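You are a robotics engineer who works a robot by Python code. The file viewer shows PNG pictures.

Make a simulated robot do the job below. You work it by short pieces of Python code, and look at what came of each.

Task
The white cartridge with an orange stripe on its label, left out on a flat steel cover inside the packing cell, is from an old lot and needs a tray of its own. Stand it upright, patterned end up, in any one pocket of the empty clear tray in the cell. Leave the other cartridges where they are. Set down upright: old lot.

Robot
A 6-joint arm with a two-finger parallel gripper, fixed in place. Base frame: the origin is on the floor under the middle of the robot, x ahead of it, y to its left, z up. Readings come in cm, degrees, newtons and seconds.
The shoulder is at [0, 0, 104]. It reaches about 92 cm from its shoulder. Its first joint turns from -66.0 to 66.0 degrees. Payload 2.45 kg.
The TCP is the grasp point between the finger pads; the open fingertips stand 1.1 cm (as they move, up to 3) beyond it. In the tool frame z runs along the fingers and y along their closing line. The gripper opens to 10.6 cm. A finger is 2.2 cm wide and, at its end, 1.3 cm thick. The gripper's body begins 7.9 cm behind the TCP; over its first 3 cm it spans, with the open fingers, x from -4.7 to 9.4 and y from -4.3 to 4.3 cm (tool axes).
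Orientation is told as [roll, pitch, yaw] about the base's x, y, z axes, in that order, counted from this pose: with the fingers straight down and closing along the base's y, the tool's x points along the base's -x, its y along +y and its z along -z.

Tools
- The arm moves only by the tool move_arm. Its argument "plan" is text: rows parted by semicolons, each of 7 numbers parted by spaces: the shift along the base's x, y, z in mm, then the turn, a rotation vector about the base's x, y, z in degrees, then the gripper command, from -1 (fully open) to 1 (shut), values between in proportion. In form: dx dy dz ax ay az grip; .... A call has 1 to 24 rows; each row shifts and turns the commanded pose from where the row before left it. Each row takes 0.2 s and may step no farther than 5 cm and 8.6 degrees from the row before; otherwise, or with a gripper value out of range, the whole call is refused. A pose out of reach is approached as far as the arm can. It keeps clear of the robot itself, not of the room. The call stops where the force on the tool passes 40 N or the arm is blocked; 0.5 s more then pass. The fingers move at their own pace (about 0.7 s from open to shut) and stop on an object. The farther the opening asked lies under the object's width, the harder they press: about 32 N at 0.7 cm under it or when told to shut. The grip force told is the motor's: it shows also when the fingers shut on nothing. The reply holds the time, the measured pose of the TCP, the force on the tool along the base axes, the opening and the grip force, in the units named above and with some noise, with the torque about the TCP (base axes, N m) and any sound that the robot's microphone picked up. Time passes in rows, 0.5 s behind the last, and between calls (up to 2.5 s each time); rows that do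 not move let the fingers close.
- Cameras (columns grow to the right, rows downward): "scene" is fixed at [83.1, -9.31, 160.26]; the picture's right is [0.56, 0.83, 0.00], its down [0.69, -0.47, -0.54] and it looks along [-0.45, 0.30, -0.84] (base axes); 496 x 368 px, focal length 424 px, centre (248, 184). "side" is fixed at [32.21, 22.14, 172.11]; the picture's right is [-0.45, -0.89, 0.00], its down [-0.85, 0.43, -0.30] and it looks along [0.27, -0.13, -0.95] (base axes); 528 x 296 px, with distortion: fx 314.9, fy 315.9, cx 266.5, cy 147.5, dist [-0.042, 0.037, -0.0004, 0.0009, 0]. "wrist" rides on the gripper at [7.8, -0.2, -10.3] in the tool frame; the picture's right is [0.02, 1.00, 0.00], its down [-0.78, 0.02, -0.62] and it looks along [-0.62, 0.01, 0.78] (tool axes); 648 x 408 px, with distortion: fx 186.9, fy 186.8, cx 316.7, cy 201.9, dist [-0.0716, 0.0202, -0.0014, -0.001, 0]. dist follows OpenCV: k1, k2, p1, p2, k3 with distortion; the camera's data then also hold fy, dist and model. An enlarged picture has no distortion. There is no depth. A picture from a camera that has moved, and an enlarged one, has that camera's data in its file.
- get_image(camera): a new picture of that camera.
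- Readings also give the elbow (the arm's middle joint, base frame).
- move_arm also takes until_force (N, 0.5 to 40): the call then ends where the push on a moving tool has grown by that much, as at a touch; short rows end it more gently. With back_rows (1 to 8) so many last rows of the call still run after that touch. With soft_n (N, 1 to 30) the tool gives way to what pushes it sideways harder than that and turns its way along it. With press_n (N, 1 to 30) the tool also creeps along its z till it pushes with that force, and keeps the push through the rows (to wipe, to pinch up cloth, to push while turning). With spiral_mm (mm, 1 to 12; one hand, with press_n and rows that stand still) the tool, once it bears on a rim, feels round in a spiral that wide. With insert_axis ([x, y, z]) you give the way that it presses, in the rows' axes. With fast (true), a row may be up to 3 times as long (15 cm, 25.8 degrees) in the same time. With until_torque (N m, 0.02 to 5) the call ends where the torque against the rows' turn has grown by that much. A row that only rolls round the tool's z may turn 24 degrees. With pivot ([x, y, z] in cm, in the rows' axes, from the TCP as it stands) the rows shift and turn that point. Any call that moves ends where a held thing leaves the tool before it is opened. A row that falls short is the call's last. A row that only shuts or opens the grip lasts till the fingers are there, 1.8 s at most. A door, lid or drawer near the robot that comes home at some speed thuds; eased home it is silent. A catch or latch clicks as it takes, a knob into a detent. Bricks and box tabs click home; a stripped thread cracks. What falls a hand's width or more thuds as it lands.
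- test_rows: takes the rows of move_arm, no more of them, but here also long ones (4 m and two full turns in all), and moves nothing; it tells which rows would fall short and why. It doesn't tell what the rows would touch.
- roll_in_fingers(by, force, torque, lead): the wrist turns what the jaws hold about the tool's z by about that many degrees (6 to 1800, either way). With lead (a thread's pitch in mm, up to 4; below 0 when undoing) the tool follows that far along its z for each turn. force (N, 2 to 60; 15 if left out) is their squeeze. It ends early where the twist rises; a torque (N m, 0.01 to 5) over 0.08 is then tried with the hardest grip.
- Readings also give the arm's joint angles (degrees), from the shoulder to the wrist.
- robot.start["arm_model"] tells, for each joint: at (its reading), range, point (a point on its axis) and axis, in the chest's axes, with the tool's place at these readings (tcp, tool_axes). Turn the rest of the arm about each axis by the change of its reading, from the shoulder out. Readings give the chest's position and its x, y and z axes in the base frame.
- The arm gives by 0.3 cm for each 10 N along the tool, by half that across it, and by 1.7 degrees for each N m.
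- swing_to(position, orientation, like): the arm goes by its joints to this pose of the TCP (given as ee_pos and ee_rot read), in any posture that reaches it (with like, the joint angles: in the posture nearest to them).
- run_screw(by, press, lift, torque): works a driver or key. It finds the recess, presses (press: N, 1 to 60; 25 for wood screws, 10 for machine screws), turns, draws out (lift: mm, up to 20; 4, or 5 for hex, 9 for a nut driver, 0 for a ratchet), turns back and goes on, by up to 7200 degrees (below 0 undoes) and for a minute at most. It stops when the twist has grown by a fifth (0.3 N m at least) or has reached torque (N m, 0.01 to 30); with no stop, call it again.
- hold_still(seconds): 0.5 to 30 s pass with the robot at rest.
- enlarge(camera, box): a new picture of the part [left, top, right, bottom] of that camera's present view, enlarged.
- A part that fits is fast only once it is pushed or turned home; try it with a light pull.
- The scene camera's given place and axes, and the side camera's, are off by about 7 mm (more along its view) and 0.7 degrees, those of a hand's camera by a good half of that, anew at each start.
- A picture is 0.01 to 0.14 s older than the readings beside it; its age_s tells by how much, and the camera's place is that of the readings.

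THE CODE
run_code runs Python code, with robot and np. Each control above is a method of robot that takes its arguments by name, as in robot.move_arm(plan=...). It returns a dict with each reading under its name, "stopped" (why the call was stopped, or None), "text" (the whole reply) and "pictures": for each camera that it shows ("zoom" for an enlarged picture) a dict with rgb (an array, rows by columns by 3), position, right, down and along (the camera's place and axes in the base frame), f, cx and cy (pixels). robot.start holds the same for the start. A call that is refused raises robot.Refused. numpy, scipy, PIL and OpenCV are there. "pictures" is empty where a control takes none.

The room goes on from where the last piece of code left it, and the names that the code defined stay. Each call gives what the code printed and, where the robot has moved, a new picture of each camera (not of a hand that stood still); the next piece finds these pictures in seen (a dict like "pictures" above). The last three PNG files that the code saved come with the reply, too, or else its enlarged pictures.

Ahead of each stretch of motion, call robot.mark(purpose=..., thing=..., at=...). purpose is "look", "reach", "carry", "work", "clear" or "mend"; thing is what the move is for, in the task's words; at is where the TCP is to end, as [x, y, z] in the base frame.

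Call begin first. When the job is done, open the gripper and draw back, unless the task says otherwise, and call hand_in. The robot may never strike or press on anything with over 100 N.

Request:
begin()

```text
The code runs in /workdir/runs/start0.
time_s: 0.0
ee_pos: [27.77, 31.46, 107.23]
ee_rot: [0.1, -0.1, -0.1]
force: [0.4, 0.8, 0.7]
wrist_torque: [0.02, 0.01, 0.0]
grip_width: 10.59
finger_force: 0.1
joint angles: [-48.6, 6.7, 0.0, 100.4, 0.0, 89.9, 48.6]
elbow: [2.43, 2.54, 135.11]
chest position: [-0.02, 0.01, 103.95]
chest axes: [[1.0, -0.0004, 0.0], [0.0004, 1.0, 0.0], [0.0, 0.0, 1.0]]
at 0 s; pictures: scene, wrist, side
```

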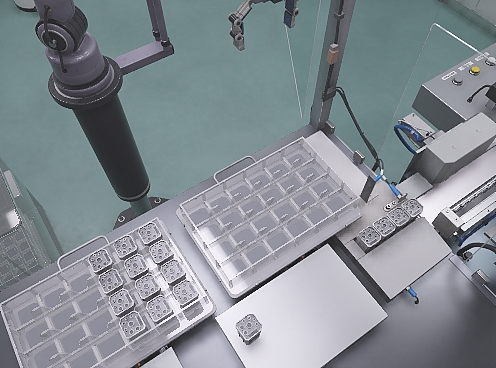

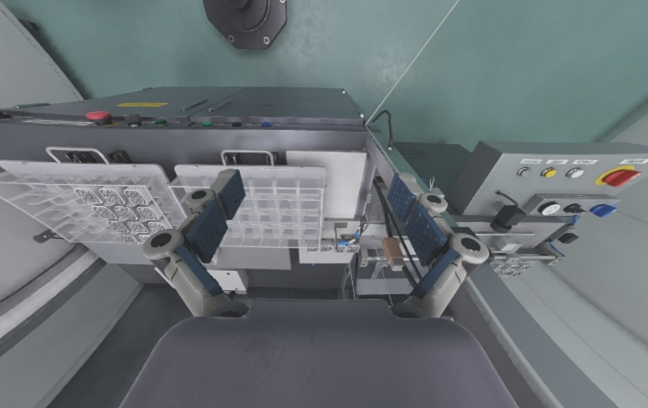

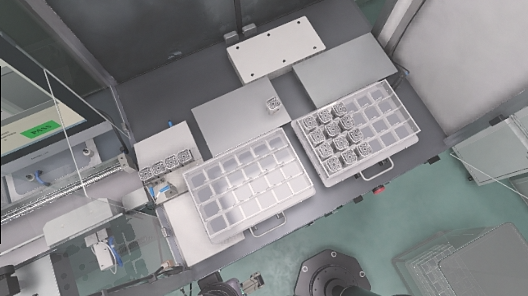

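```python
import json
print({k:(v if k not in('pictures',) else None) for k,v in robot.start.items()})
for c,p in robot.start['pictures'].items():
    print(c,{k:v for k,v in p.items() if k!='rgb'})
from PIL import Image
def zoom(cam,box,name):
    r=robot.enlarge(camera=cam,box=box)
    p=r['pictures']['zoom']
    Image.fromarray(p['rgb']).save(name)
    print(name,p['rgb'].shape,{k:v for k,v in p.items() if k!='rgb'})
    return p
z1=zoom('scene',[218,298,280,358],'a.png')
z2=zoom('side',[250,82,298,126],'b.png')
z3=zoom('scene',[165,125,375,310],'c.png')
```

```text
{'stopped': None, 'text': 'time_s: 0.0\nee_pos: [27.77, 31.46, 107.23]\nee_rot: [0.1, -0.1, -0.1]\nforce: [0.4, 0.8, 0.7]\nwrist_torque: [0.02, 0.01, 0.0]\ngrip_width: 10.59\nfinger_force: 0.1\njoint angles: [-48.6, 6.7, 0.0, 100.4, 0.0, 89.9, 48.6]\nelbow: [2.43, 2.54, 135.11]\nchest position: [-0.02, 0.01, 103.95]\nchest axes: [[1.0, -0.0004, 0.0], [0.0004, 1.0, 0.0], [0.0, 0.0, 1.0]]', 'time_s': 0.0, 'ee_pos': [27.77, 31.46, 107.23], 'ee_rot': [0.1, -0.1, -0.1], 'force': [0.4, 0.8, 0.7], 'wrist_torque': [0.02, 0.01, 0.0], 'grip_width': 10.59, 'finger_force': 0.1, 'joint angles': [-48.6, 6.7, 0.0, 100.4, 0.0, 89.9, 48.6], 'elbow': [2.43, 2.54, 135.11], 'chest position': [-0.02, 0.01, 103.95], 'chest axes': [[1.0, -0.0004, 0.0], [0.0004, 1.0, 0.0], [0.0, 0.0, 1.0]], 'pictures': None, 'arm_model': {'at': [-48.55, 6.68, 0.0, 100.44, -0.03, 89.89, 48.6], 'range': [[-64.0, 64.0], [-52.0, 84.0], [0.0, 0.0], [28.0, 167.0], [-164.0, 164.0], [-115.0, 115.0], [-172.0, 172.0]], 'point': [[0.0, 0.0, -11.5], [0.0, 0.0, 0.0], [0.72, 0.82, 9.3], [2.4, 2.72, 30.99], [21.15, 23.95, 25.77], [27.77, 31.44, 25.77], [27.78, 31.45, 19.37]], 'axis': [[0.0, 0.0, -1.0], [0.0, 0.0, 0.0], [0.0, 0.0, 0.0], [0.0, 0.0, 0.0], [0.6619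, 0.7496, 0.0], [-0.7496, 0.6619, -0.0005], [0.0016, 0.0011, -1.0]], 'slides': [False, False, False, False, False, False, False], 'tcp': [27.8, 31.47, 3.17], 'tool_axes': [[-1.0, 0.0007, -0.0016], [0.0008, 1.0, 0.0011], [0.0016, 0.0011, -1.0]]}}
scene {'position': array([ 83.1 ,  -9.31, 160.26]), 'right': array([0.5607, 0.828 , 0.    ]), 'down': array([ 0.6949, -0.4706, -0.5438]), 'along': array([-0.4502,  0.3049, -0.8392]), 'f': 423.6, 'cx': 248.0, 'cy': 184.0, 'age_s': 0.129}
wrist {'position': array([ 19.94,  31.25, 117.55]), 'right': array([-0.0202,  0.9998,  0.0024]), 'down': array([0.783 , 0.0143, 0.6218]), 'along': array([ 0.6216,  0.0144, -0.7832]), 'f': 186.9, 'cx': 316.7, 'cy': 201.9, 'fy': 186.8, 'dist': array([-0.0716,  0.0202, -0.0014, -0.001 ,  0.    ]), 'model': 'radial', 'age_s': 0.099}
side {'position': array([ 32.21,  22.14, 172.11]), 'right': array([-0.4506, -0.8927,  0.    ]), 'down': array([-0.8519,  0.43  , -0.2989]), 'along': array([ 0.2668, -0.1347, -0.9543]), 'f': 314.9, 'cx': 266.5, 'cy': 147.5, 'fy': 315.9, 'dist': array([-0.042 ,  0.037 , -0.0004,  0.0009,  0.    ]), 'model': 'radial', 'age_s': 0.102}
a.png (368, 496, 3) {'position': array([ 83.1 ,  -9.31, 160.26]), 'right': array([0.5607, 0.828 , 0.    ]), 'down': array([ 0.6949, -0.4706, -0.5438]), 'along': array([-0.4502,  0.3049, -0.8392]), 'f': 2598.3, 'cx': 241.9, 'cy': -699.2, 'age_s': 0.129}
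b.png (296, 528, 3) {'position': array([ 32.21,  22.14, 172.11]), 'right': array([-0.4506, -0.8927,  0.    ]), 'down': array([-0.8519,  0.43  , -0.2989]), 'along': array([ 0.2668, -0.1347, -0.9543]), 'f': 2123.6, 'cx': 213.1, 'cy': 440.9, 'age_s': 0.102}
c.png (368, 496, 3) {'position': array([ 83.1 ,  -9.31, 160.26]), 'right': array([0.5607, 0.828 , 0.    ]), 'down': array([ 0.6949, -0.4706, -0.5438]), 'along': array([-0.4502,  0.3049, -0.8392]), 'f': 842.7, 'cx': 204.2, 'cy': 117.4, 'age_s': 0.129}
at 0 s; pictures: a.png, b.png, c.png
```

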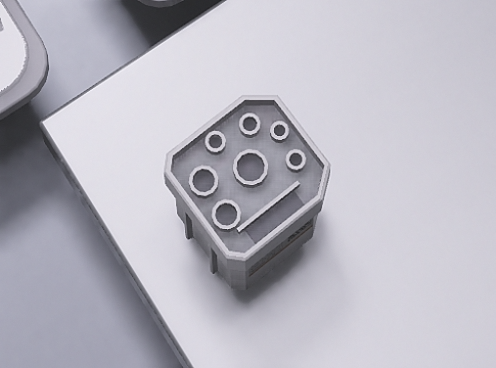

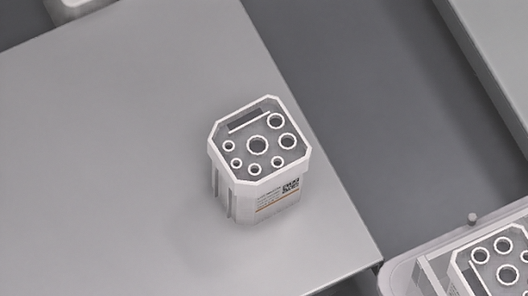

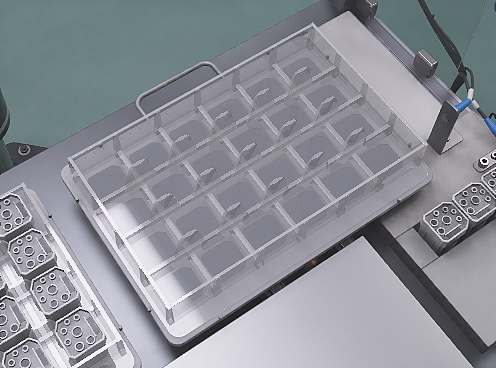

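```python
z4=zoom('side',[176,118,324,248],'a.png')
z5=zoom('side',[288,78,428,188],'b.png')
z6=zoom('scene',[80,205,225,350],'c.png')
```

```text
a.png (296, 528, 3) {'position': array([ 32.21,  22.14, 172.11]), 'right': array([-0.4506, -0.8927,  0.    ]), 'down': array([-0.8519,  0.43  , -0.2989]), 'along': array([ 0.2668, -0.1347, -0.9543]), 'f': 715.0, 'cx': 301.9, 'cy': 66.9, 'age_s': 0.102}
b.png (296, 528, 3) {'position': array([ 32.21,  22.14, 172.11]), 'right': array([-0.4506, -0.8927,  0.    ]), 'down': array([-0.8519,  0.43  , -0.2989]), 'along': array([ 0.2668, -0.1347, -0.9543]), 'f': 843.8, 'cx': 17.0, 'cy': 187.0, 'age_s': 0.102}
c.png (368, 496, 3) {'position': array([ 83.1 ,  -9.31, 160.26]), 'right': array([0.5607, 0.828 , 0.    ]), 'down': array([ 0.6949, -0.4706, -0.5438]), 'along': array([-0.4502,  0.3049, -0.8392]), 'f': 1075.2, 'cx': 490.4, 'cy': -53.3, 'age_s': 0.129}
at 0 s; pictures: a.png, b.png, c.png
```

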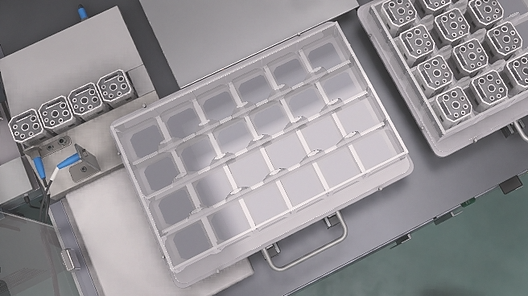

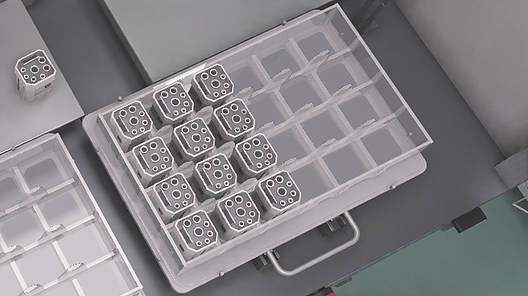

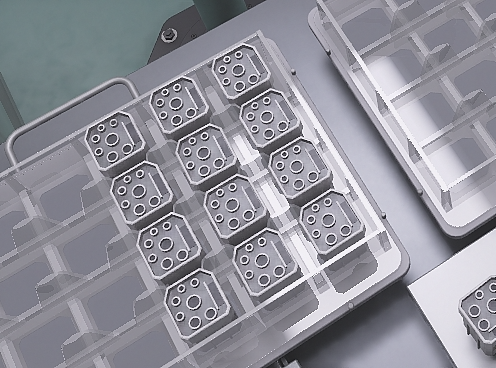

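```python
def ray(p,uv):
    d=p['along']+p['right']*(uv[0]-p['cx'])/p['f']+p['down']*(uv[1]-p['cy'])/p.get('fy',p['f'])
    return np.array(p['position'],float),d/np.linalg.norm(d)
def tri(*obs):
    A=np.zeros((3,3));b=np.zeros(3);R=[]
    for p,uv in obs:
        o,d=ray(p,uv);M=np.eye(3)-np.outer(d,d);A+=M;b+=M@o;R.append((o,M))
    X=np.linalg.solve(A,b)
    return X,[round(float(np.linalg.norm(M@(X-o))),2) for o,M in R]
def onz(p,uv,z):
    o,d=ray(p,uv);return o+d*(z-o[2])/d[2]
def proj(p,X):
    v=np.array(X)-p['position'];zz=v@p['along']
    return np.array([p['cx']+p['f']*(v@p['right'])/zz,p['cy']+p.get('fy',p['f'])*(v@p['down'])/zz])
np.set_printoptions(precision=2,suppress=True)
prs=[((250,167),(257,145)),((227,214),(276,120)),((204,181),(287,141)),((215,141),(277,161)),((249,124),(254,168)),((280,130),(236,162)),((296,159),(229,146))]
for a,b in prs: print(tri((z1,a),(z2,b)))
print('cover corner',tri((z1,(41,122)),(z2,(383,260))))
za=zoom('side',[259,91,287,117],'a.png')
zb=zoom('scene',[232,308,268,350],'b.png')
zc=zoom('scene',[170,185,270,305],'c.png')
```

```text
(array([67.5 ,  1.85, 86.17]), [0.26, 0.26])
(array([68.19,  0.58, 86.22]), [0.24, 0.24])
(array([67.09,  0.57, 86.14]), [0.26, 0.26])
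(array([66.37,  1.43, 86.25]), [0.27, 0.27])
(array([66.52,  2.49, 86.26]), [0.27, 0.27])
(array([67.14,  3.09, 86.28]), [0.25, 0.25])
(array([68.02,  3.01, 86.18]), [0.23, 0.23])
cover corner (array([61.8 , -1.87, 81.12]), [0.26, 0.26])
a.png (296, 528, 3) {'position': array([ 32.21,  22.14, 172.11]), 'right': array([-0.45, -0.89,  0.  ]), 'down': array([-0.85,  0.43, -0.3 ]), 'along': array([ 0.27, -0.13, -0.95]), 'f': 3588.5, 'cx': 189.9, 'cy': 642.9, 'age_s': 0.102}
b.png (368, 496, 3) {'position': array([ 83.1 ,  -9.31, 160.26]), 'right': array([0.56, 0.83, 0.  ]), 'down': array([ 0.69, -0.47, -0.54]), 'along': array([-0.45,  0.3 , -0.84]), 'f': 3711.8, 'cx': 230.5, 'cy': -1086.5, 'age_s': 0.129}
c.png (368, 496, 3) {'position': array([ 83.1 ,  -9.31, 160.26]), 'right': array([0.56, 0.83, 0.  ]), 'down': array([ 0.69, -0.47, -0.54]), 'along': array([-0.45,  0.3 , -0.84]), 'f': 1299.1, 'cx': 333.9, 'cy': -3.1, 'age_s': 0.129}
at 0 s; pictures: a.png, b.png, c.png
```

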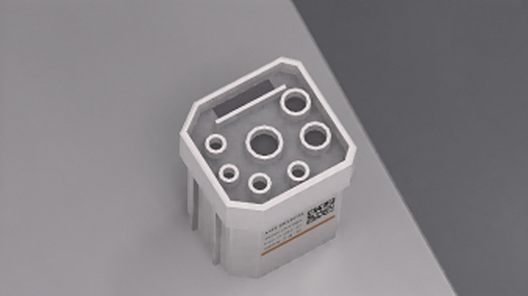

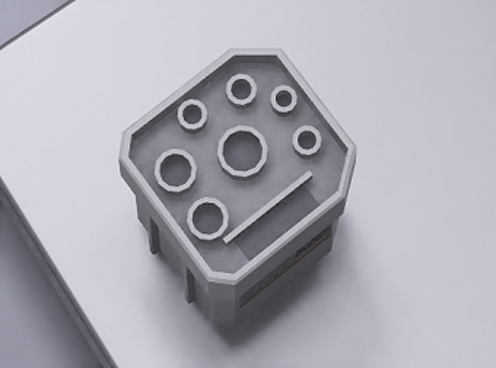

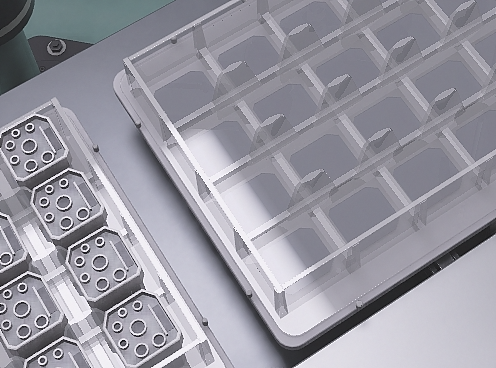

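```python
S=[(230,49),(280,49),(355,148),(342,197),(235,281),(208,279),(120,160),(124,130)]
D=[(261,209),(227,205),(180,133),(191,98),(282,57),(299,62),(355,146),(352,162)]
for a,b in zip(S,D): print(tri((zb,a),(za,b)),onz(zb,a,86.2),onz(za,b,86.2))
def big(p,name,k=2):
    im=Image.fromarray(p['rgb']);im.resize((im.width*k,im.height*k),Image.LANCZOS).save(name)
t1=zoom('side',[240,122,322,200],'a.png');big(t1,'a.png')
t2=zoom('side',[178,160,260,246],'b.png');big(t2,'b.png')
t3=zoom('scene',[270,130,370,240],'c.png');big(t3,'c.png')
```

```text
(array([65.78,  2.78, 86.3 ]), [0.31, 0.31]) [65.59  2.53 86.2 ] [65.98  3.02 86.2 ]
(array([66.3 ,  3.56, 86.29]), [0.26, 0.26]) [66.15  3.36 86.2 ] [66.48  3.76 86.2 ]
(array([68.71,  3.7 , 86.24]), [0.27, 0.27]) [68.56  3.48 86.2 ] [68.87  3.92 86.2 ]
(array([69.38,  2.98, 86.39]), [0.32, 0.32]) [69.18  2.73 86.2 ] [69.64  3.21 86.2 ]
(array([69.46,  0.33, 86.28]), [0.25, 0.25]) [69.31  0.13 86.2 ] [69.62  0.53 86.2 ]
(array([69.14, -0.04, 86.21]), [0.28, 0.28]) [68.99 -0.28 86.2 ] [69.29  0.19 86.2 ]
(array([66.32, -0.23, 86.23]), [0.27, 0.27]) [66.17 -0.45 86.2 ] [66.47 -0.   86.2 ]
(array([65.9 ,  0.11, 86.37]), [0.24, 0.24]) [65.74 -0.07 86.2 ] [66.1   0.28 86.2 ]
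a.png (296, 528, 3) {'position': array([ 32.21,  22.14, 172.11]), 'right': array([-0.45, -0.89,  0.  ]), 'down': array([-0.85,  0.43, -0.3 ]), 'along': array([ 0.27, -0.13, -0.95]), 'f': 1197.4, 'cx': 208.7, 'cy': 96.6, 'age_s': 0.102}
b.png (296, 528, 3) {'position': array([ 32.21,  22.14, 172.11]), 'right': array([-0.45, -0.89,  0.  ]), 'down': array([-0.85,  0.43, -0.3 ]), 'along': array([ 0.27, -0.13, -0.95]), 'f': 1078.9, 'cx': 427.8, 'cy': -42.9, 'age_s': 0.102}
c.png (368, 496, 3) {'position': array([ 83.1 ,  -9.31, 160.26]), 'right': array([0.56, 0.83, 0.  ]), 'down': array([ 0.69, -0.47, -0.54]), 'along': array([-0.45,  0.3 , -0.84]), 'f': 1417.2, 'cx': 7.1, 'cy': 180.7, 'age_s': 0.129}
at 0 s; pictures: a.png, b.png, c.png
```

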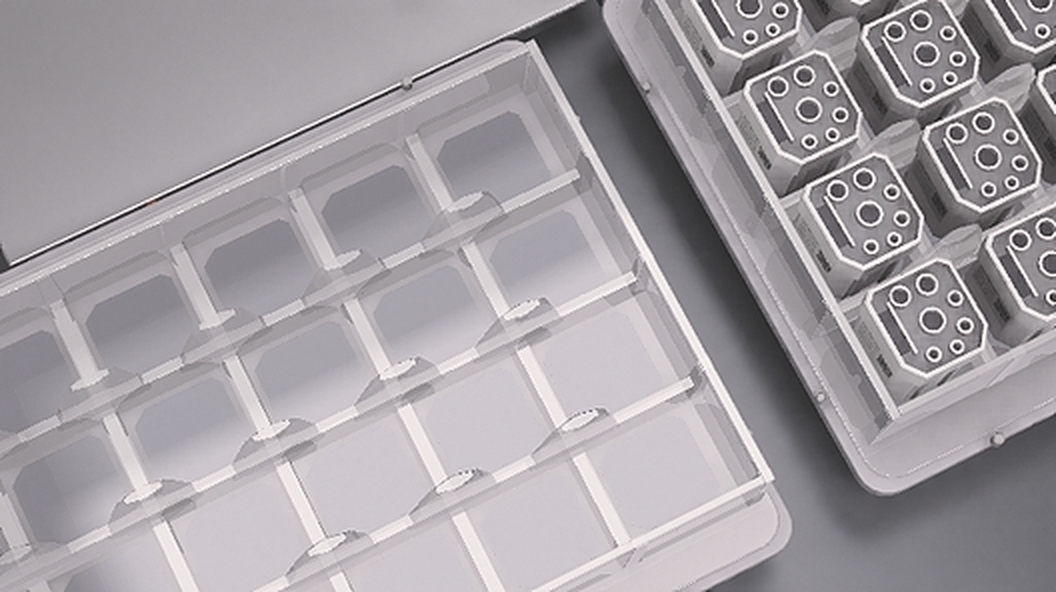

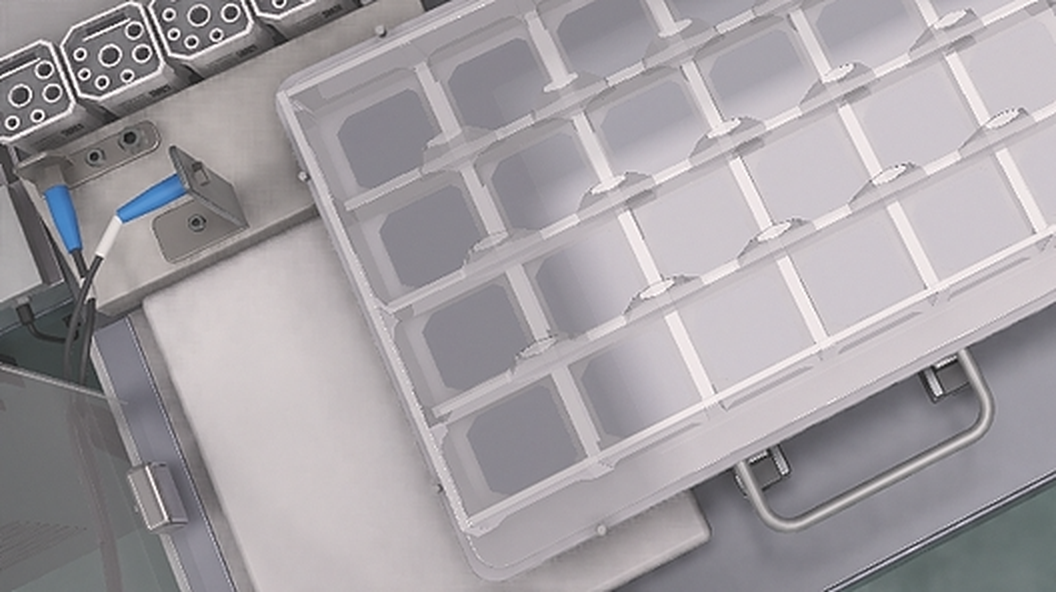

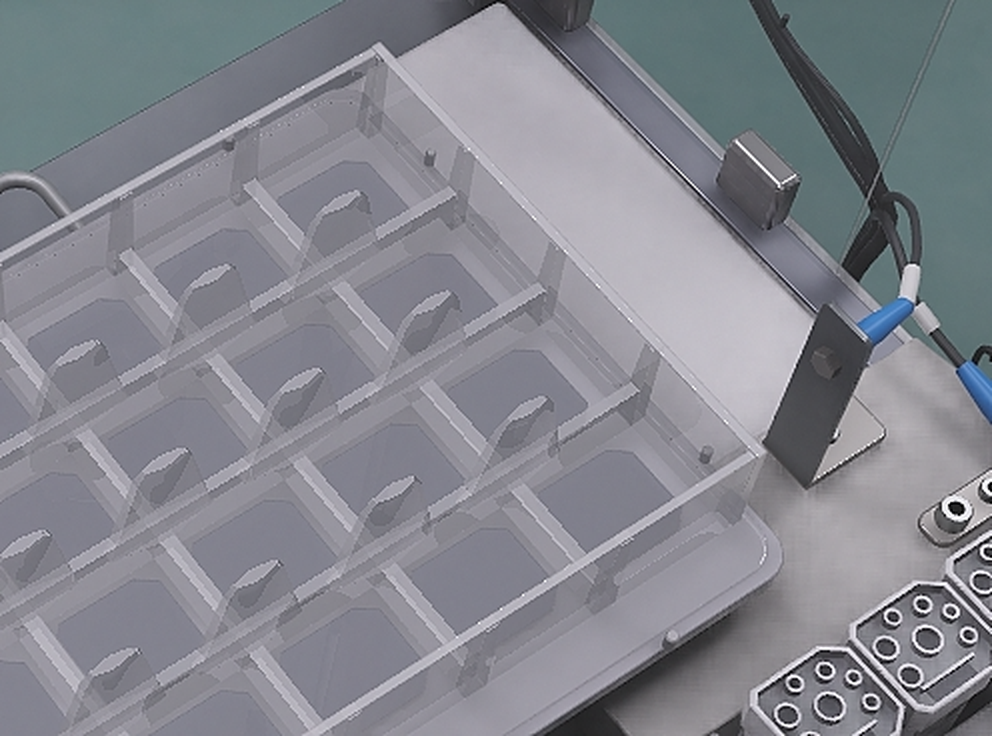

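```python
h=lambda u:(u[0]/2,u[1]/2)
print('rim')
print(tri((t3,h((378,47))),(t2,h((470,528)))))
print(tri((t3,h((765,448))),(t2,h((280,97)))))
print(tri((zc,(279,291)),(t1,h((530,42)))))
print(tri((zc,(124,60)),(t1,h((772,478)))))
print('fins')
for a,b in [((343,200),(537,349)),((437,301),(490,243)),((217,272),(655,289)),((303,378),(608,186)),((82,350),(773,231)),((168,460),(724,127)),((531,405),(442,142))]:
    print(tri((t3,h(a)),(t2,h(b))))
print('packed')
for a,b in [((239,71),(198,231)),((267,117),(176,194)),((297,167),(154,157)),((329,221),(133,120)),((176,103),(240,211)),((111,138),(281,191)),((194,303),(215,83))]:
    print(tri((z6,a),(z5,b)))
print('pins')
print(tri((t3,h((672,636))),(t2,h((381,30)))))
print(tri((t3,h((707,450))),(t2,h((302,177)))))
print(tri((t3,h((230,141))),(t2,h((601,530)))))
```

```text
rim
(array([40.68, 34.01, 87.62]), [0.11, 0.11])
(array([59.32, 34.12, 87.54]), [0.11, 0.11])
(array([59.23,  3.36, 87.2 ]), [0.32, 0.32])
(array([40.54,  3.41, 87.33]), [0.28, 0.28])
fins
(array([45.44, 28.89, 88.42]), [0.19, 0.19])
(array([50.01, 28.91, 88.33]), [0.13, 0.13])
(array([45.47, 23.91, 88.51]), [0.16, 0.16])
(array([49.96, 23.85, 88.31]), [0.17, 0.17])
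(array([45.45, 18.87, 88.42]), [0.16, 0.16])
(array([50.02, 18.78, 88.34]), [0.16, 0.16])
(array([54.51, 28.97, 88.23]), [0.16, 0.16])
packed
(array([43.02, -4.51, 87.8 ]), [0.27, 0.27])
(array([47.49, -4.5 , 87.78]), [0.28, 0.28])
(array([52.09, -4.51, 87.74]), [0.31, 0.31])
(array([56.78, -4.56, 87.74]), [0.3, 0.3])
(array([42.87, -9.49, 87.94]), [0.31, 0.31])
(array([ 42.79, -14.49,  87.94]), [0.35, 0.35])
(array([ 56.59, -14.7 ,  87.65]), [0.29, 0.29])
pins
(array([61.39, 29.76, 83.38]), [0.16, 0.16])
(array([57.03, 35.1 , 83.4 ]), [0.21, 0.21])
(array([38.65, 29.93, 83.34]), [0.22, 0.22])
at 0 s; pictures: none, as the robot has not moved
```

```python
sc=robot.start['pictures']['scene'];sd=robot.start['pictures']['side']
def zat(cam,X,hw,name,k=2):
    p=robot.start['pictures'][cam];u=proj(p,X)
    asp=p['rgb'].shape[0]/p['rgb'].shape[1]
    box=[int(round(u[0]-hw)),int(round(u[1]-hw*asp)),int(round(u[0]+hw)),int(round(u[1]+hw*asp))]
    q=robot.enlarge(camera=cam,box=box)['pictures']['zoom'];big(q,name,k);return q
p1=zat('side',[52.2,11.2,85],40,'a.png')
p2=zat('scene',[52.2,11.2,85],40,'b.png')
p3=zat('scene',[54,-12,85],40,'c.png')
```

```text
at 0 s; pictures: a.png, b.png, c.png
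```

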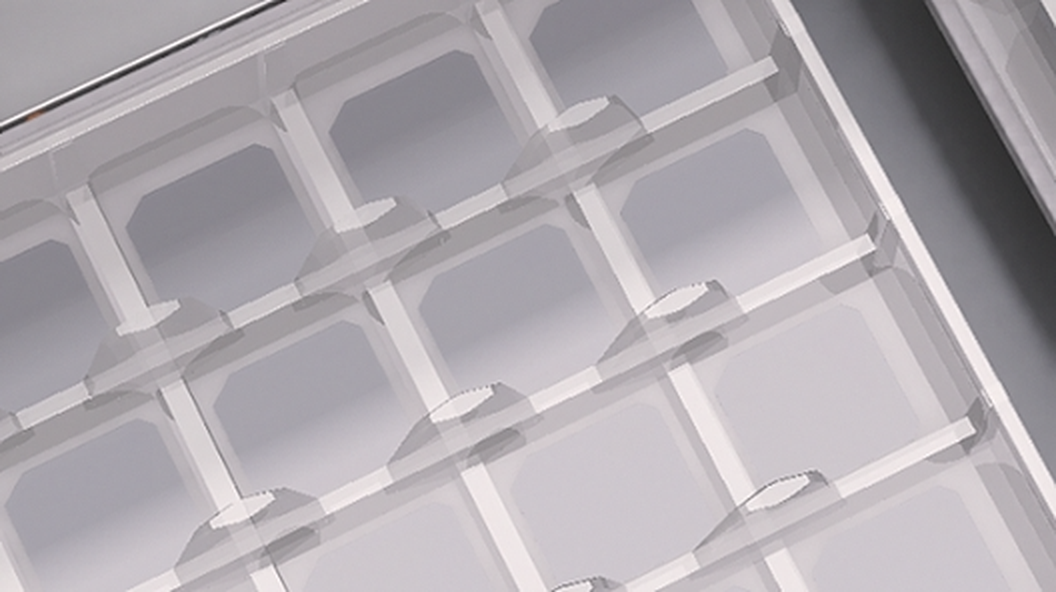

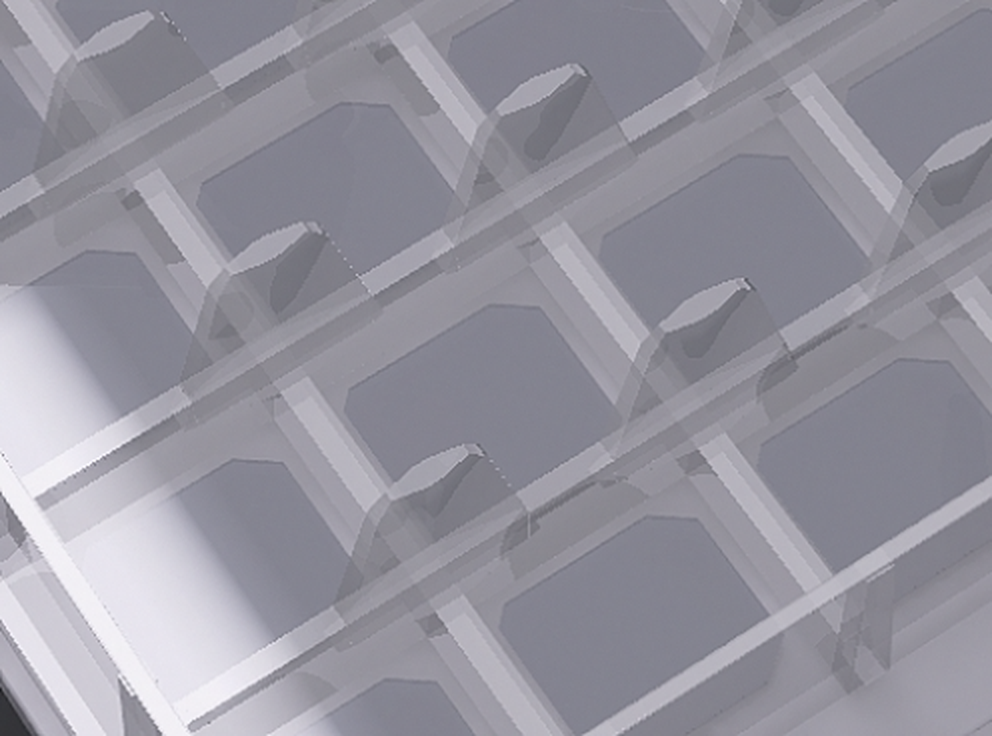

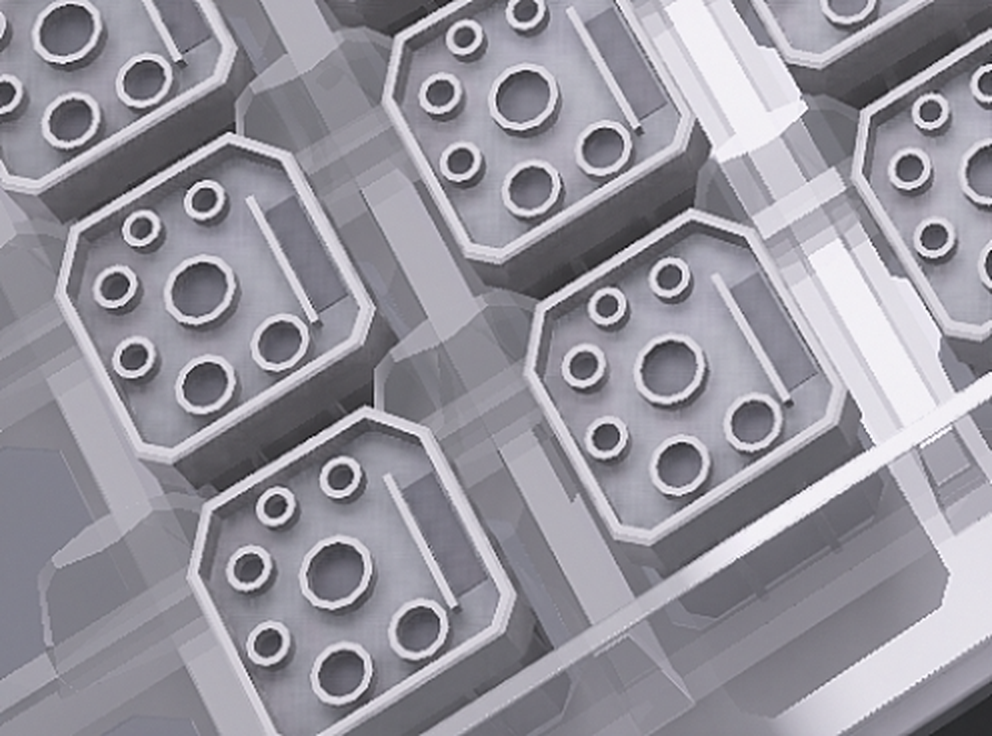

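```python
import cv2
def projv(p,X):
    v=X-p['position'];zz=v@p['along'];x=(v@p['right'])/zz;y=(v@p['down'])/zz
    if 'dist' in p and p['dist'] is not None:
        k1,k2,a,b,k3=p['dist'];r=x*x+y*y;s=1+k1*r+k2*r*r+k3*r**3
        x,y=x*s+2*a*x*y+b*(r+2*x*x),y*s+a*(r+2*y*y)+2*b*x*y
    return np.stack([p['cx']+p['f']*x,p['cy']+p.get('fy',p['f'])*y],-1)
def rect(p,c,z,hw=5,s=50,grid=True):
    n=int(2*hw*s);ii,jj=np.mgrid[0:n,0:n]
    X=np.stack([c[0]+hw-ii/s,c[1]+hw-jj/s,np.full(ii.shape,z)],-1)
    u=projv(p,X).astype(np.float32)
    im=cv2.remap(p['rgb'],u[...,0]-0.5,u[...,1]-0.5,cv2.INTER_CUBIC)
    if grid:
        for x in range(int(np.ceil(c[0]-hw)),int(c[0]+hw)+1):
            i=int((c[0]+hw-x)*s);cv2.line(im,(0,i),(10,i),(255,0,0),1);cv2.putText(im,str(x),(12,i+4),0,0.4,(255,0,0),1)
            for y in range(int(np.ceil(c[1]-hw)),int(c[1]+hw)+1):
                cv2.circle(im,(int((c[1]+hw-y)*s),i),1,(255,0,0),-1)
        for y in range(int(np.ceil(c[1]-hw)),int(c[1]+hw)+1):
            j=int((c[1]+hw-y)*s);cv2.line(im,(j,0),(j,10),(255,0,0),1);cv2.putText(im,str(y),(j-8,22),0,0.4,(255,0,0),1)
    return im
c=(52.2,11.2)
Image.fromarray(np.vstack([np.hstack([rect(p,c,z,4,55) for z in (83,84.7,85.7)]) for p in (p1,p2)])).save('a.png')
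Image.fromarray(np.hstack([rect(za,(67.6,1.7),86.2,3,75),rect(zb,(67.6,1.7),86.2,3,75),rect(p3,(56.5,-9.7),87.7,3,75)])).save('b.png')
```

```text
at 0 s; pictures: a.png, b.png
```

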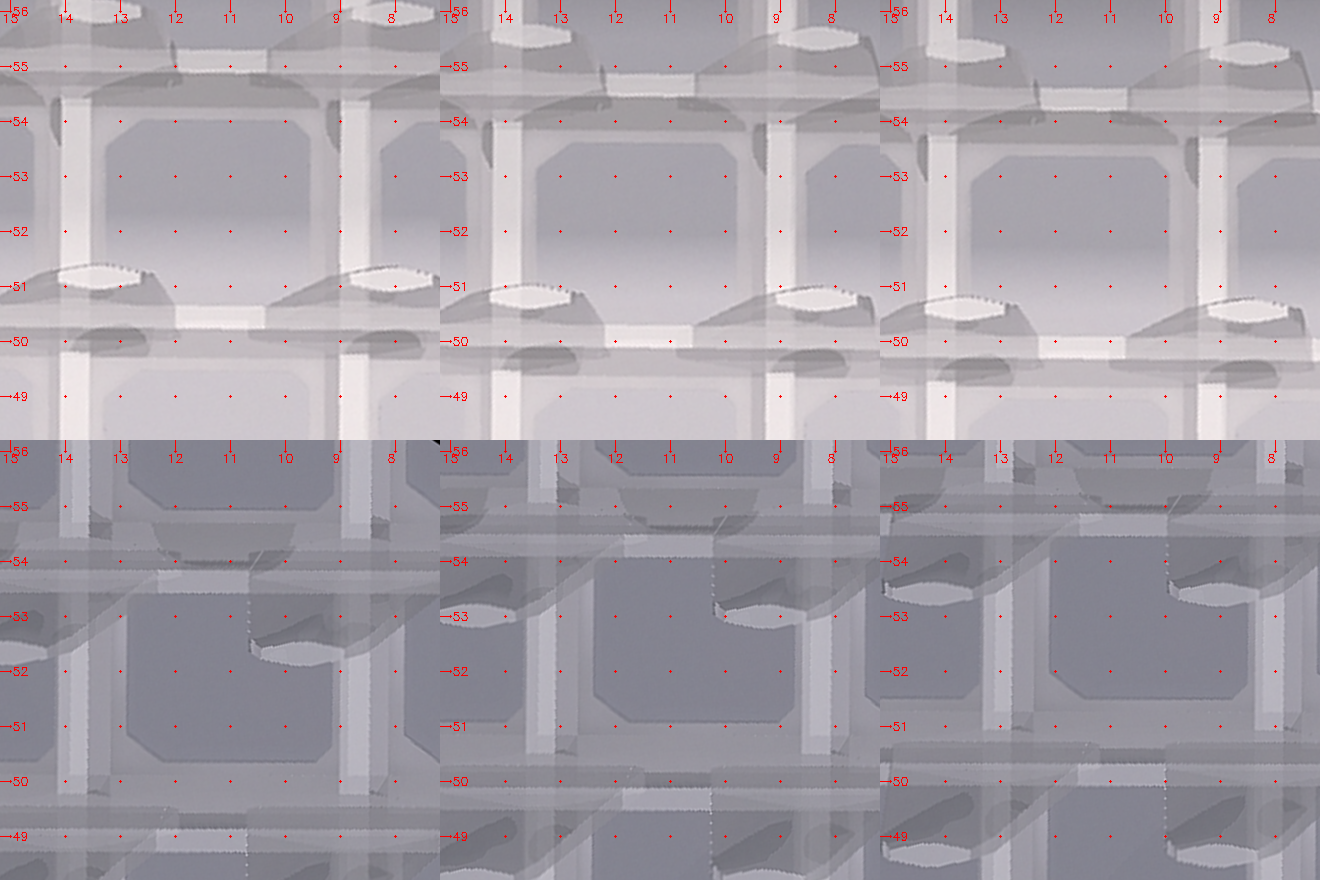

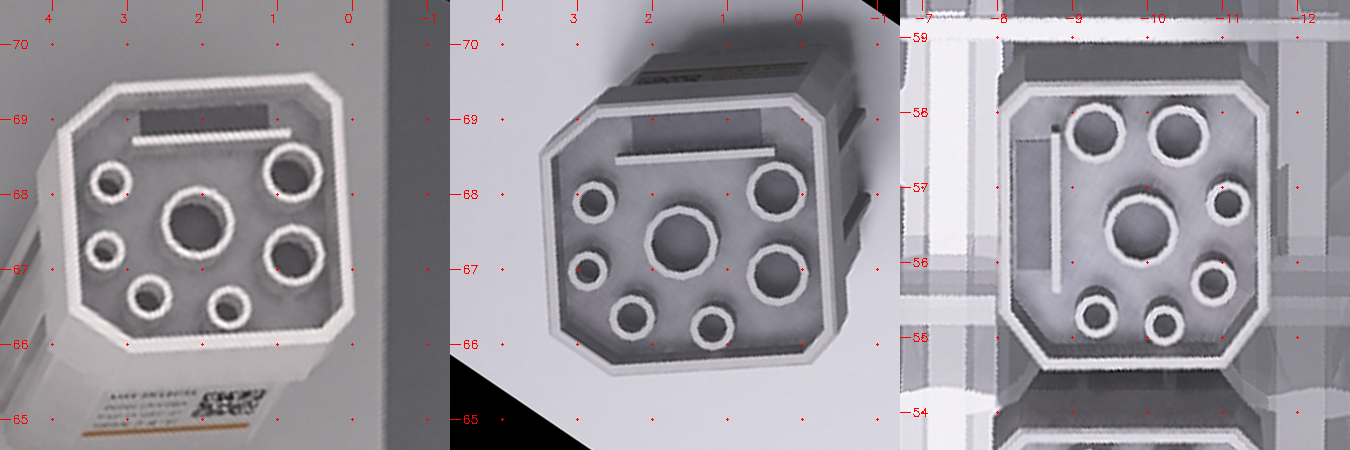

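```python
def G(w): return 1-2*w/10.6
def rows(pts,yaws,grips):
    out=[]
    for i in range(1,len(pts)):
        d=(np.array(pts[i])-np.array(pts[i-1]))*10
        out.append('%.2f %.2f %.2f 0 0 %.3f %.3f'%(*d,yaws[i]-yaws[i-1],grips[i]))
    return '; '.join(out)
def ease(n): t=np.linspace(0,1,n+1);return t*t*(3-2*t)
def line(a,b,n,dyaw,g0,g1):
    s=ease(n);a=np.array(a,float);b=np.array(b,float)
    return rows([a+(b-a)*k for k in s],dyaw*s,g0+(g1-g0)*s)
print('post foot',onz(sc,(320,125),80))
cur=np.array(robot.start['ee_pos']);tgt=np.array([67.6,1.7,93.0])
plan=line(cur,tgt,18,3.0,-1,G(7))
t=robot.test_rows(plan=plan);print(t['text'])
```

```text
post foot [35.62 44.43 80.  ]
every row is in reach
at 0 s; pictures: scene, wrist, side
```

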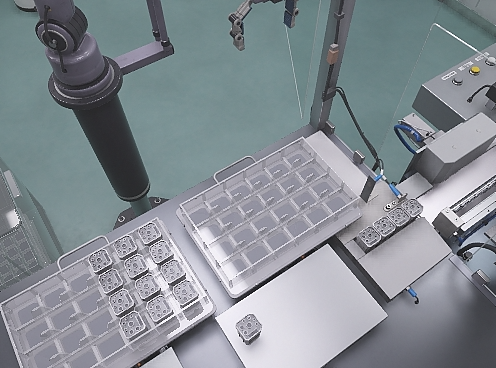

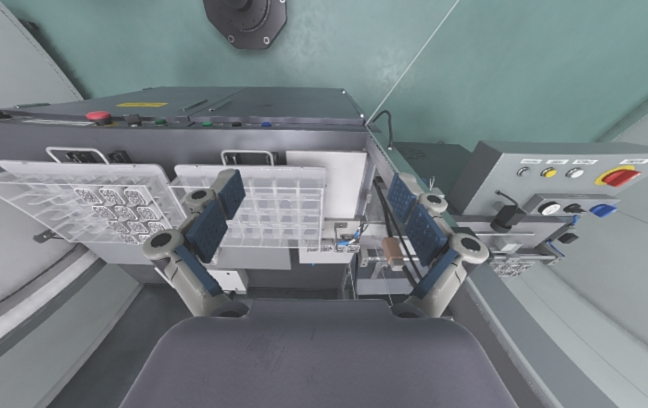

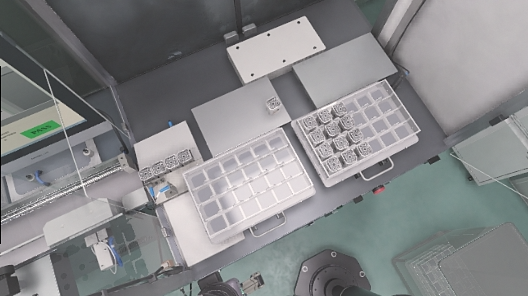

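```python
w0=robot.enlarge(camera='wrist',box=[200,150,360,255])['pictures']['zoom']
s0=robot.enlarge(camera='scene',box=[220,0,310,66])['pictures']['zoom']
robot.mark(purpose='reach',thing='white cartridge with an orange stripe',at=[67.6,1.7,86.6])
r=robot.move_arm(plan=plan);print(r['text'])
```

```text
time_s: 4.0
ee_pos: [67.6, 1.68, 92.92]
ee_rot: [0.0, 0.3, 2.9]
force: [0.7, -0.2, 0.1]
wrist_torque: [-0.03, -0.02, 0.03]
grip_width: 6.95
finger_force: 0.1
joint angles: [-1.4, 68.0, 0.0, 90.3, 0.0, 90.3, -1.5]
elbow: [28.86, 0.81, 115.73]
joints allow a turn about the tool's z of: [170.0, -170.0]
chest position: [-0.02, 0.01, 103.95]
chest axes: [[1.0, 0.0, 0.0], [0.0, 1.0, 0.0], [0.0, 0.0, 1.0]]
at 4 s; pictures: scene, wrist, side, 019_zoom.png, 020_zoom.png
```

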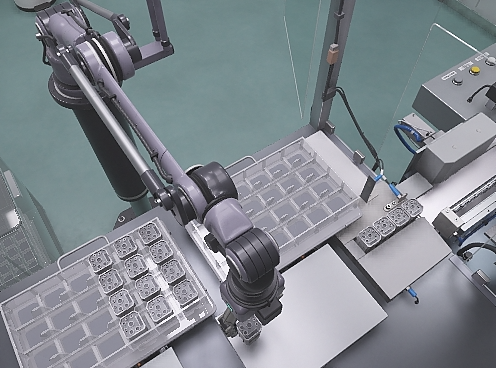

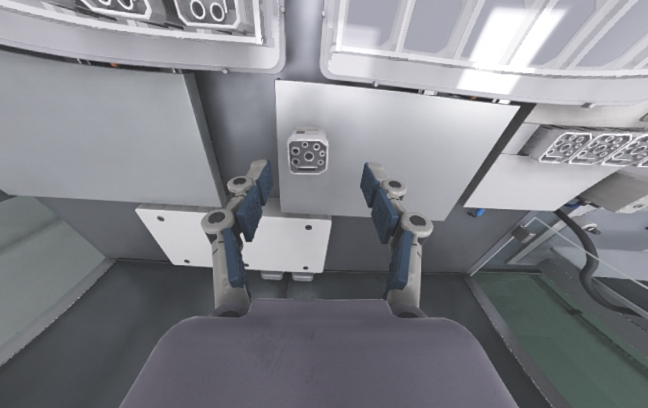

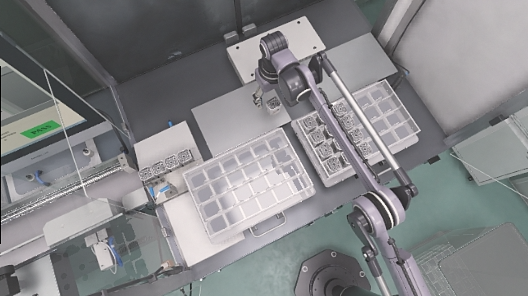

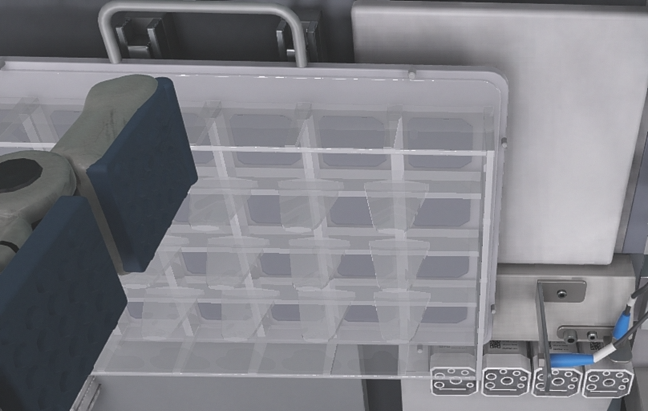

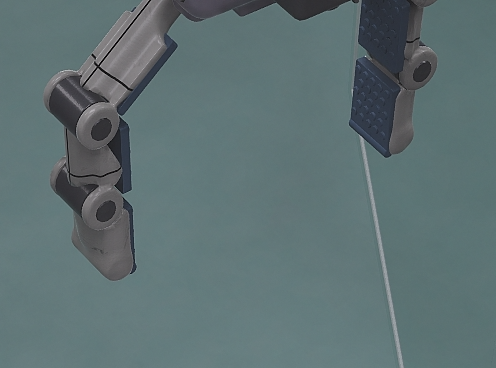

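```python
W1=seen['wrist'];print({k:v for k,v in W1.items() if k!='rgb'})
w1=zoom('wrist',[240,110,392,206],'a.png');big(w1,'a.png')
s1=zoom('scene',[210,290,290,350],'b.png');big(s1,'b.png')
d1=zoom('side',[232,72,312,118],'c.png');big(d1,'c.png')
w1b=robot.enlarge(camera='wrist',box=[310,0,500,120])['pictures']['zoom']
```

```text
{'position': array([ 59.83,   1.12, 103.38]), 'right': array([-0.07,  1.  ,  0.  ]), 'down': array([0.78, 0.06, 0.62]), 'along': array([ 0.62,  0.05, -0.79]), 'f': 186.9, 'cx': 316.7, 'cy': 201.9, 'fy': 186.8, 'dist': array([-0.07,  0.02, -0.  , -0.  ,  0.  ]), 'model': 'radial', 'age_s': 0.117}
a.png (411, 648, 3) {'position': array([ 59.83,   1.12, 103.38]), 'right': array([-0.07,  1.  ,  0.  ]), 'down': array([0.78, 0.06, 0.62]), 'along': array([ 0.62,  0.05, -0.79]), 'f': 776.3, 'cx': 326.3, 'cy': 392.4, 'age_s': 0.117}
b.png (368, 496, 3) {'position': array([ 83.1 ,  -9.31, 160.26]), 'right': array([0.56, 0.83, 0.  ]), 'down': array([ 0.69, -0.47, -0.54]), 'along': array([-0.45,  0.3 , -0.84]), 'f': 2598.3, 'cx': 235.7, 'cy': -650.1, 'age_s': 0.114}
c.png (296, 528, 3) {'position': array([ 32.21,  22.14, 172.11]), 'right': array([-0.45, -0.89,  0.  ]), 'down': array([-0.85,  0.43, -0.3 ]), 'along': array([ 0.27, -0.13, -0.95]), 'f': 2025.0, 'cx': 228.7, 'cy': 485.5, 'age_s': 0.12}
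at 4 s; pictures: a.png, b.png, c.png
```

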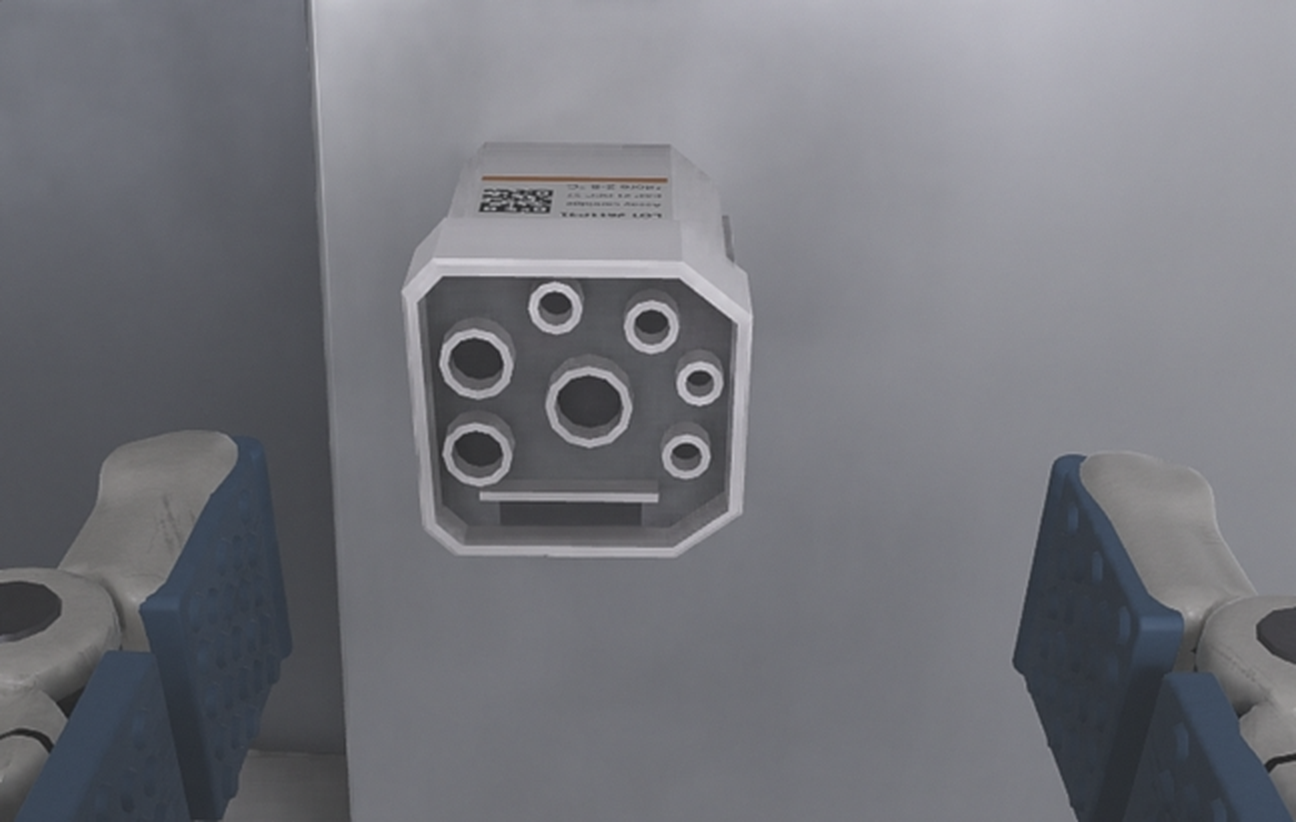

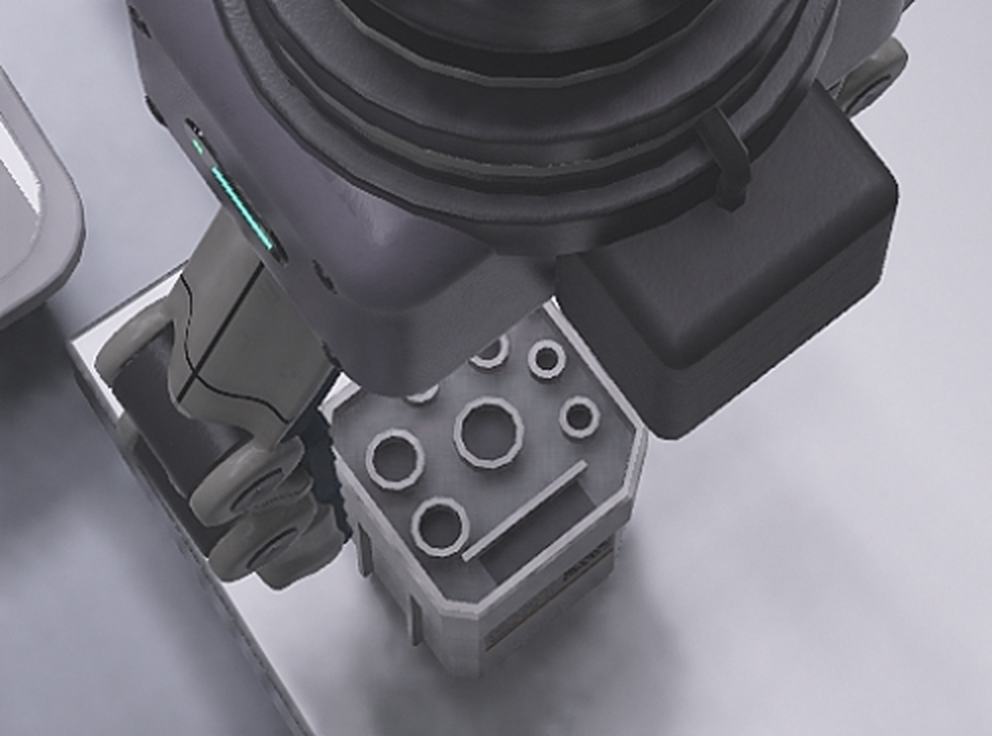

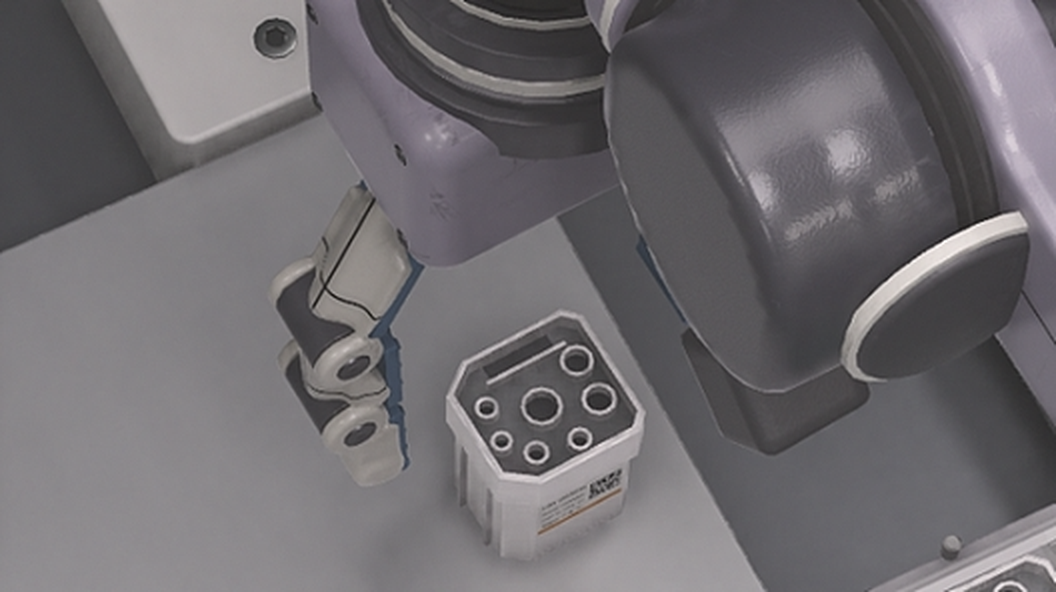

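```python
from scipy.spatial.transform import Rotation as Rot
def Rm(r): return Rot.from_euler('xyz',r['ee_rot'],degrees=True).as_matrix()
r1=r
ringw=[(589,406),(478,453),(477,363),(555,307),(651,326),(700,383),(686,456)]
for (a,b),w in zip(prs,ringw):
    print(onz(w1,h(w),86.2),tri((z1,a),(z2,b))[0],tri((z1,a),(z2,b),(w1,h(w))))
out=[(433,258),(684,262),(752,316),(743,512),(678,557),(457,555),(424,526),(402,293)]
for u in out: print(onz(w1,h(u),86.2))
print('bottom edge',onz(w1,h((484,142)),81.2),onz(w1,h((671,145)),81.2))
# pad corners: pairs that are 6.95 apart along tool y
R=Rm(r1);ee=np.array(r1['ee_pos'])
def pair(p,a,b,w,R,ee):
    o,da=ray(p,a);_,db=ray(p,b)
    t=np.linalg.lstsq(np.c_[-da,db],R@np.array([0,w,0]),rcond=None)[0]
    return R.T@(o+t[0]*da-ee),R.T@(o+t[1]*db-ee)
for a,b in [((262,441),(1056,459)),((292,650),(1014,663)),((176,603),(1143,619))]:
    print(pair(w1,h(a),h(b),6.95,R,ee))
Image.fromarray(rect(w1,(67.6,1.2),86.2,3,100)).save('a.png')
big(w1b,'b.png')
```

```text
[67.65  0.95 86.2 ] [67.5   1.85 86.17] (array([67.55,  1.54, 86.23]), [0.19, 0.54, 0.6])
[68.35 -0.35 86.2 ] [68.19  0.58 86.22] (array([68.21,  0.27, 86.37]), [0.14, 0.54, 0.61])
[67.22 -0.37 86.2 ] [67.09  0.57 86.14] (array([67.11,  0.26, 86.3 ]), [0.14, 0.56, 0.62])
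[66.49  0.51 86.2 ] [66.37  1.43 86.25] (array([66.41,  1.12, 86.29]), [0.17, 0.55, 0.61])
[66.63  1.61 86.2 ] [66.52  2.49 86.26] (array([66.57,  2.19, 86.2 ]), [0.21, 0.53, 0.58])
[67.27  2.23 86.2 ] [67.14  3.09 86.28] (array([67.21,  2.8 , 86.19]), [0.23, 0.5, 0.57])
[68.21  2.15 86.2 ] [68.02  3.01 86.18] (array([68.1 ,  2.71, 86.18]), [0.21, 0.49, 0.58])
[66.03 -0.86 86.2 ]
[65.87  1.92 86.2 ]
[66.43  2.75 86.2 ]
[68.91  2.91 86.2 ]
[69.6   2.17 86.2 ]
[69.77 -0.61 86.2 ]
[69.39 -1.02 86.2 ]
[66.45 -1.21 86.2 ]
bottom edge [66.18 -0.72 81.2 ] [66.03  1.84 81.2 ]
(array([-1.71, -3.43, -2.05]), array([-1.69,  3.52, -2.04]))
(array([ 0.47, -3.43, -2.06]), array([ 0.47,  3.52, -2.06]))
(array([-1.89, -3.44,  0.91]), array([-1.9 ,  3.51,  0.9 ]))
at 4 s; pictures: a.png, b.png
```

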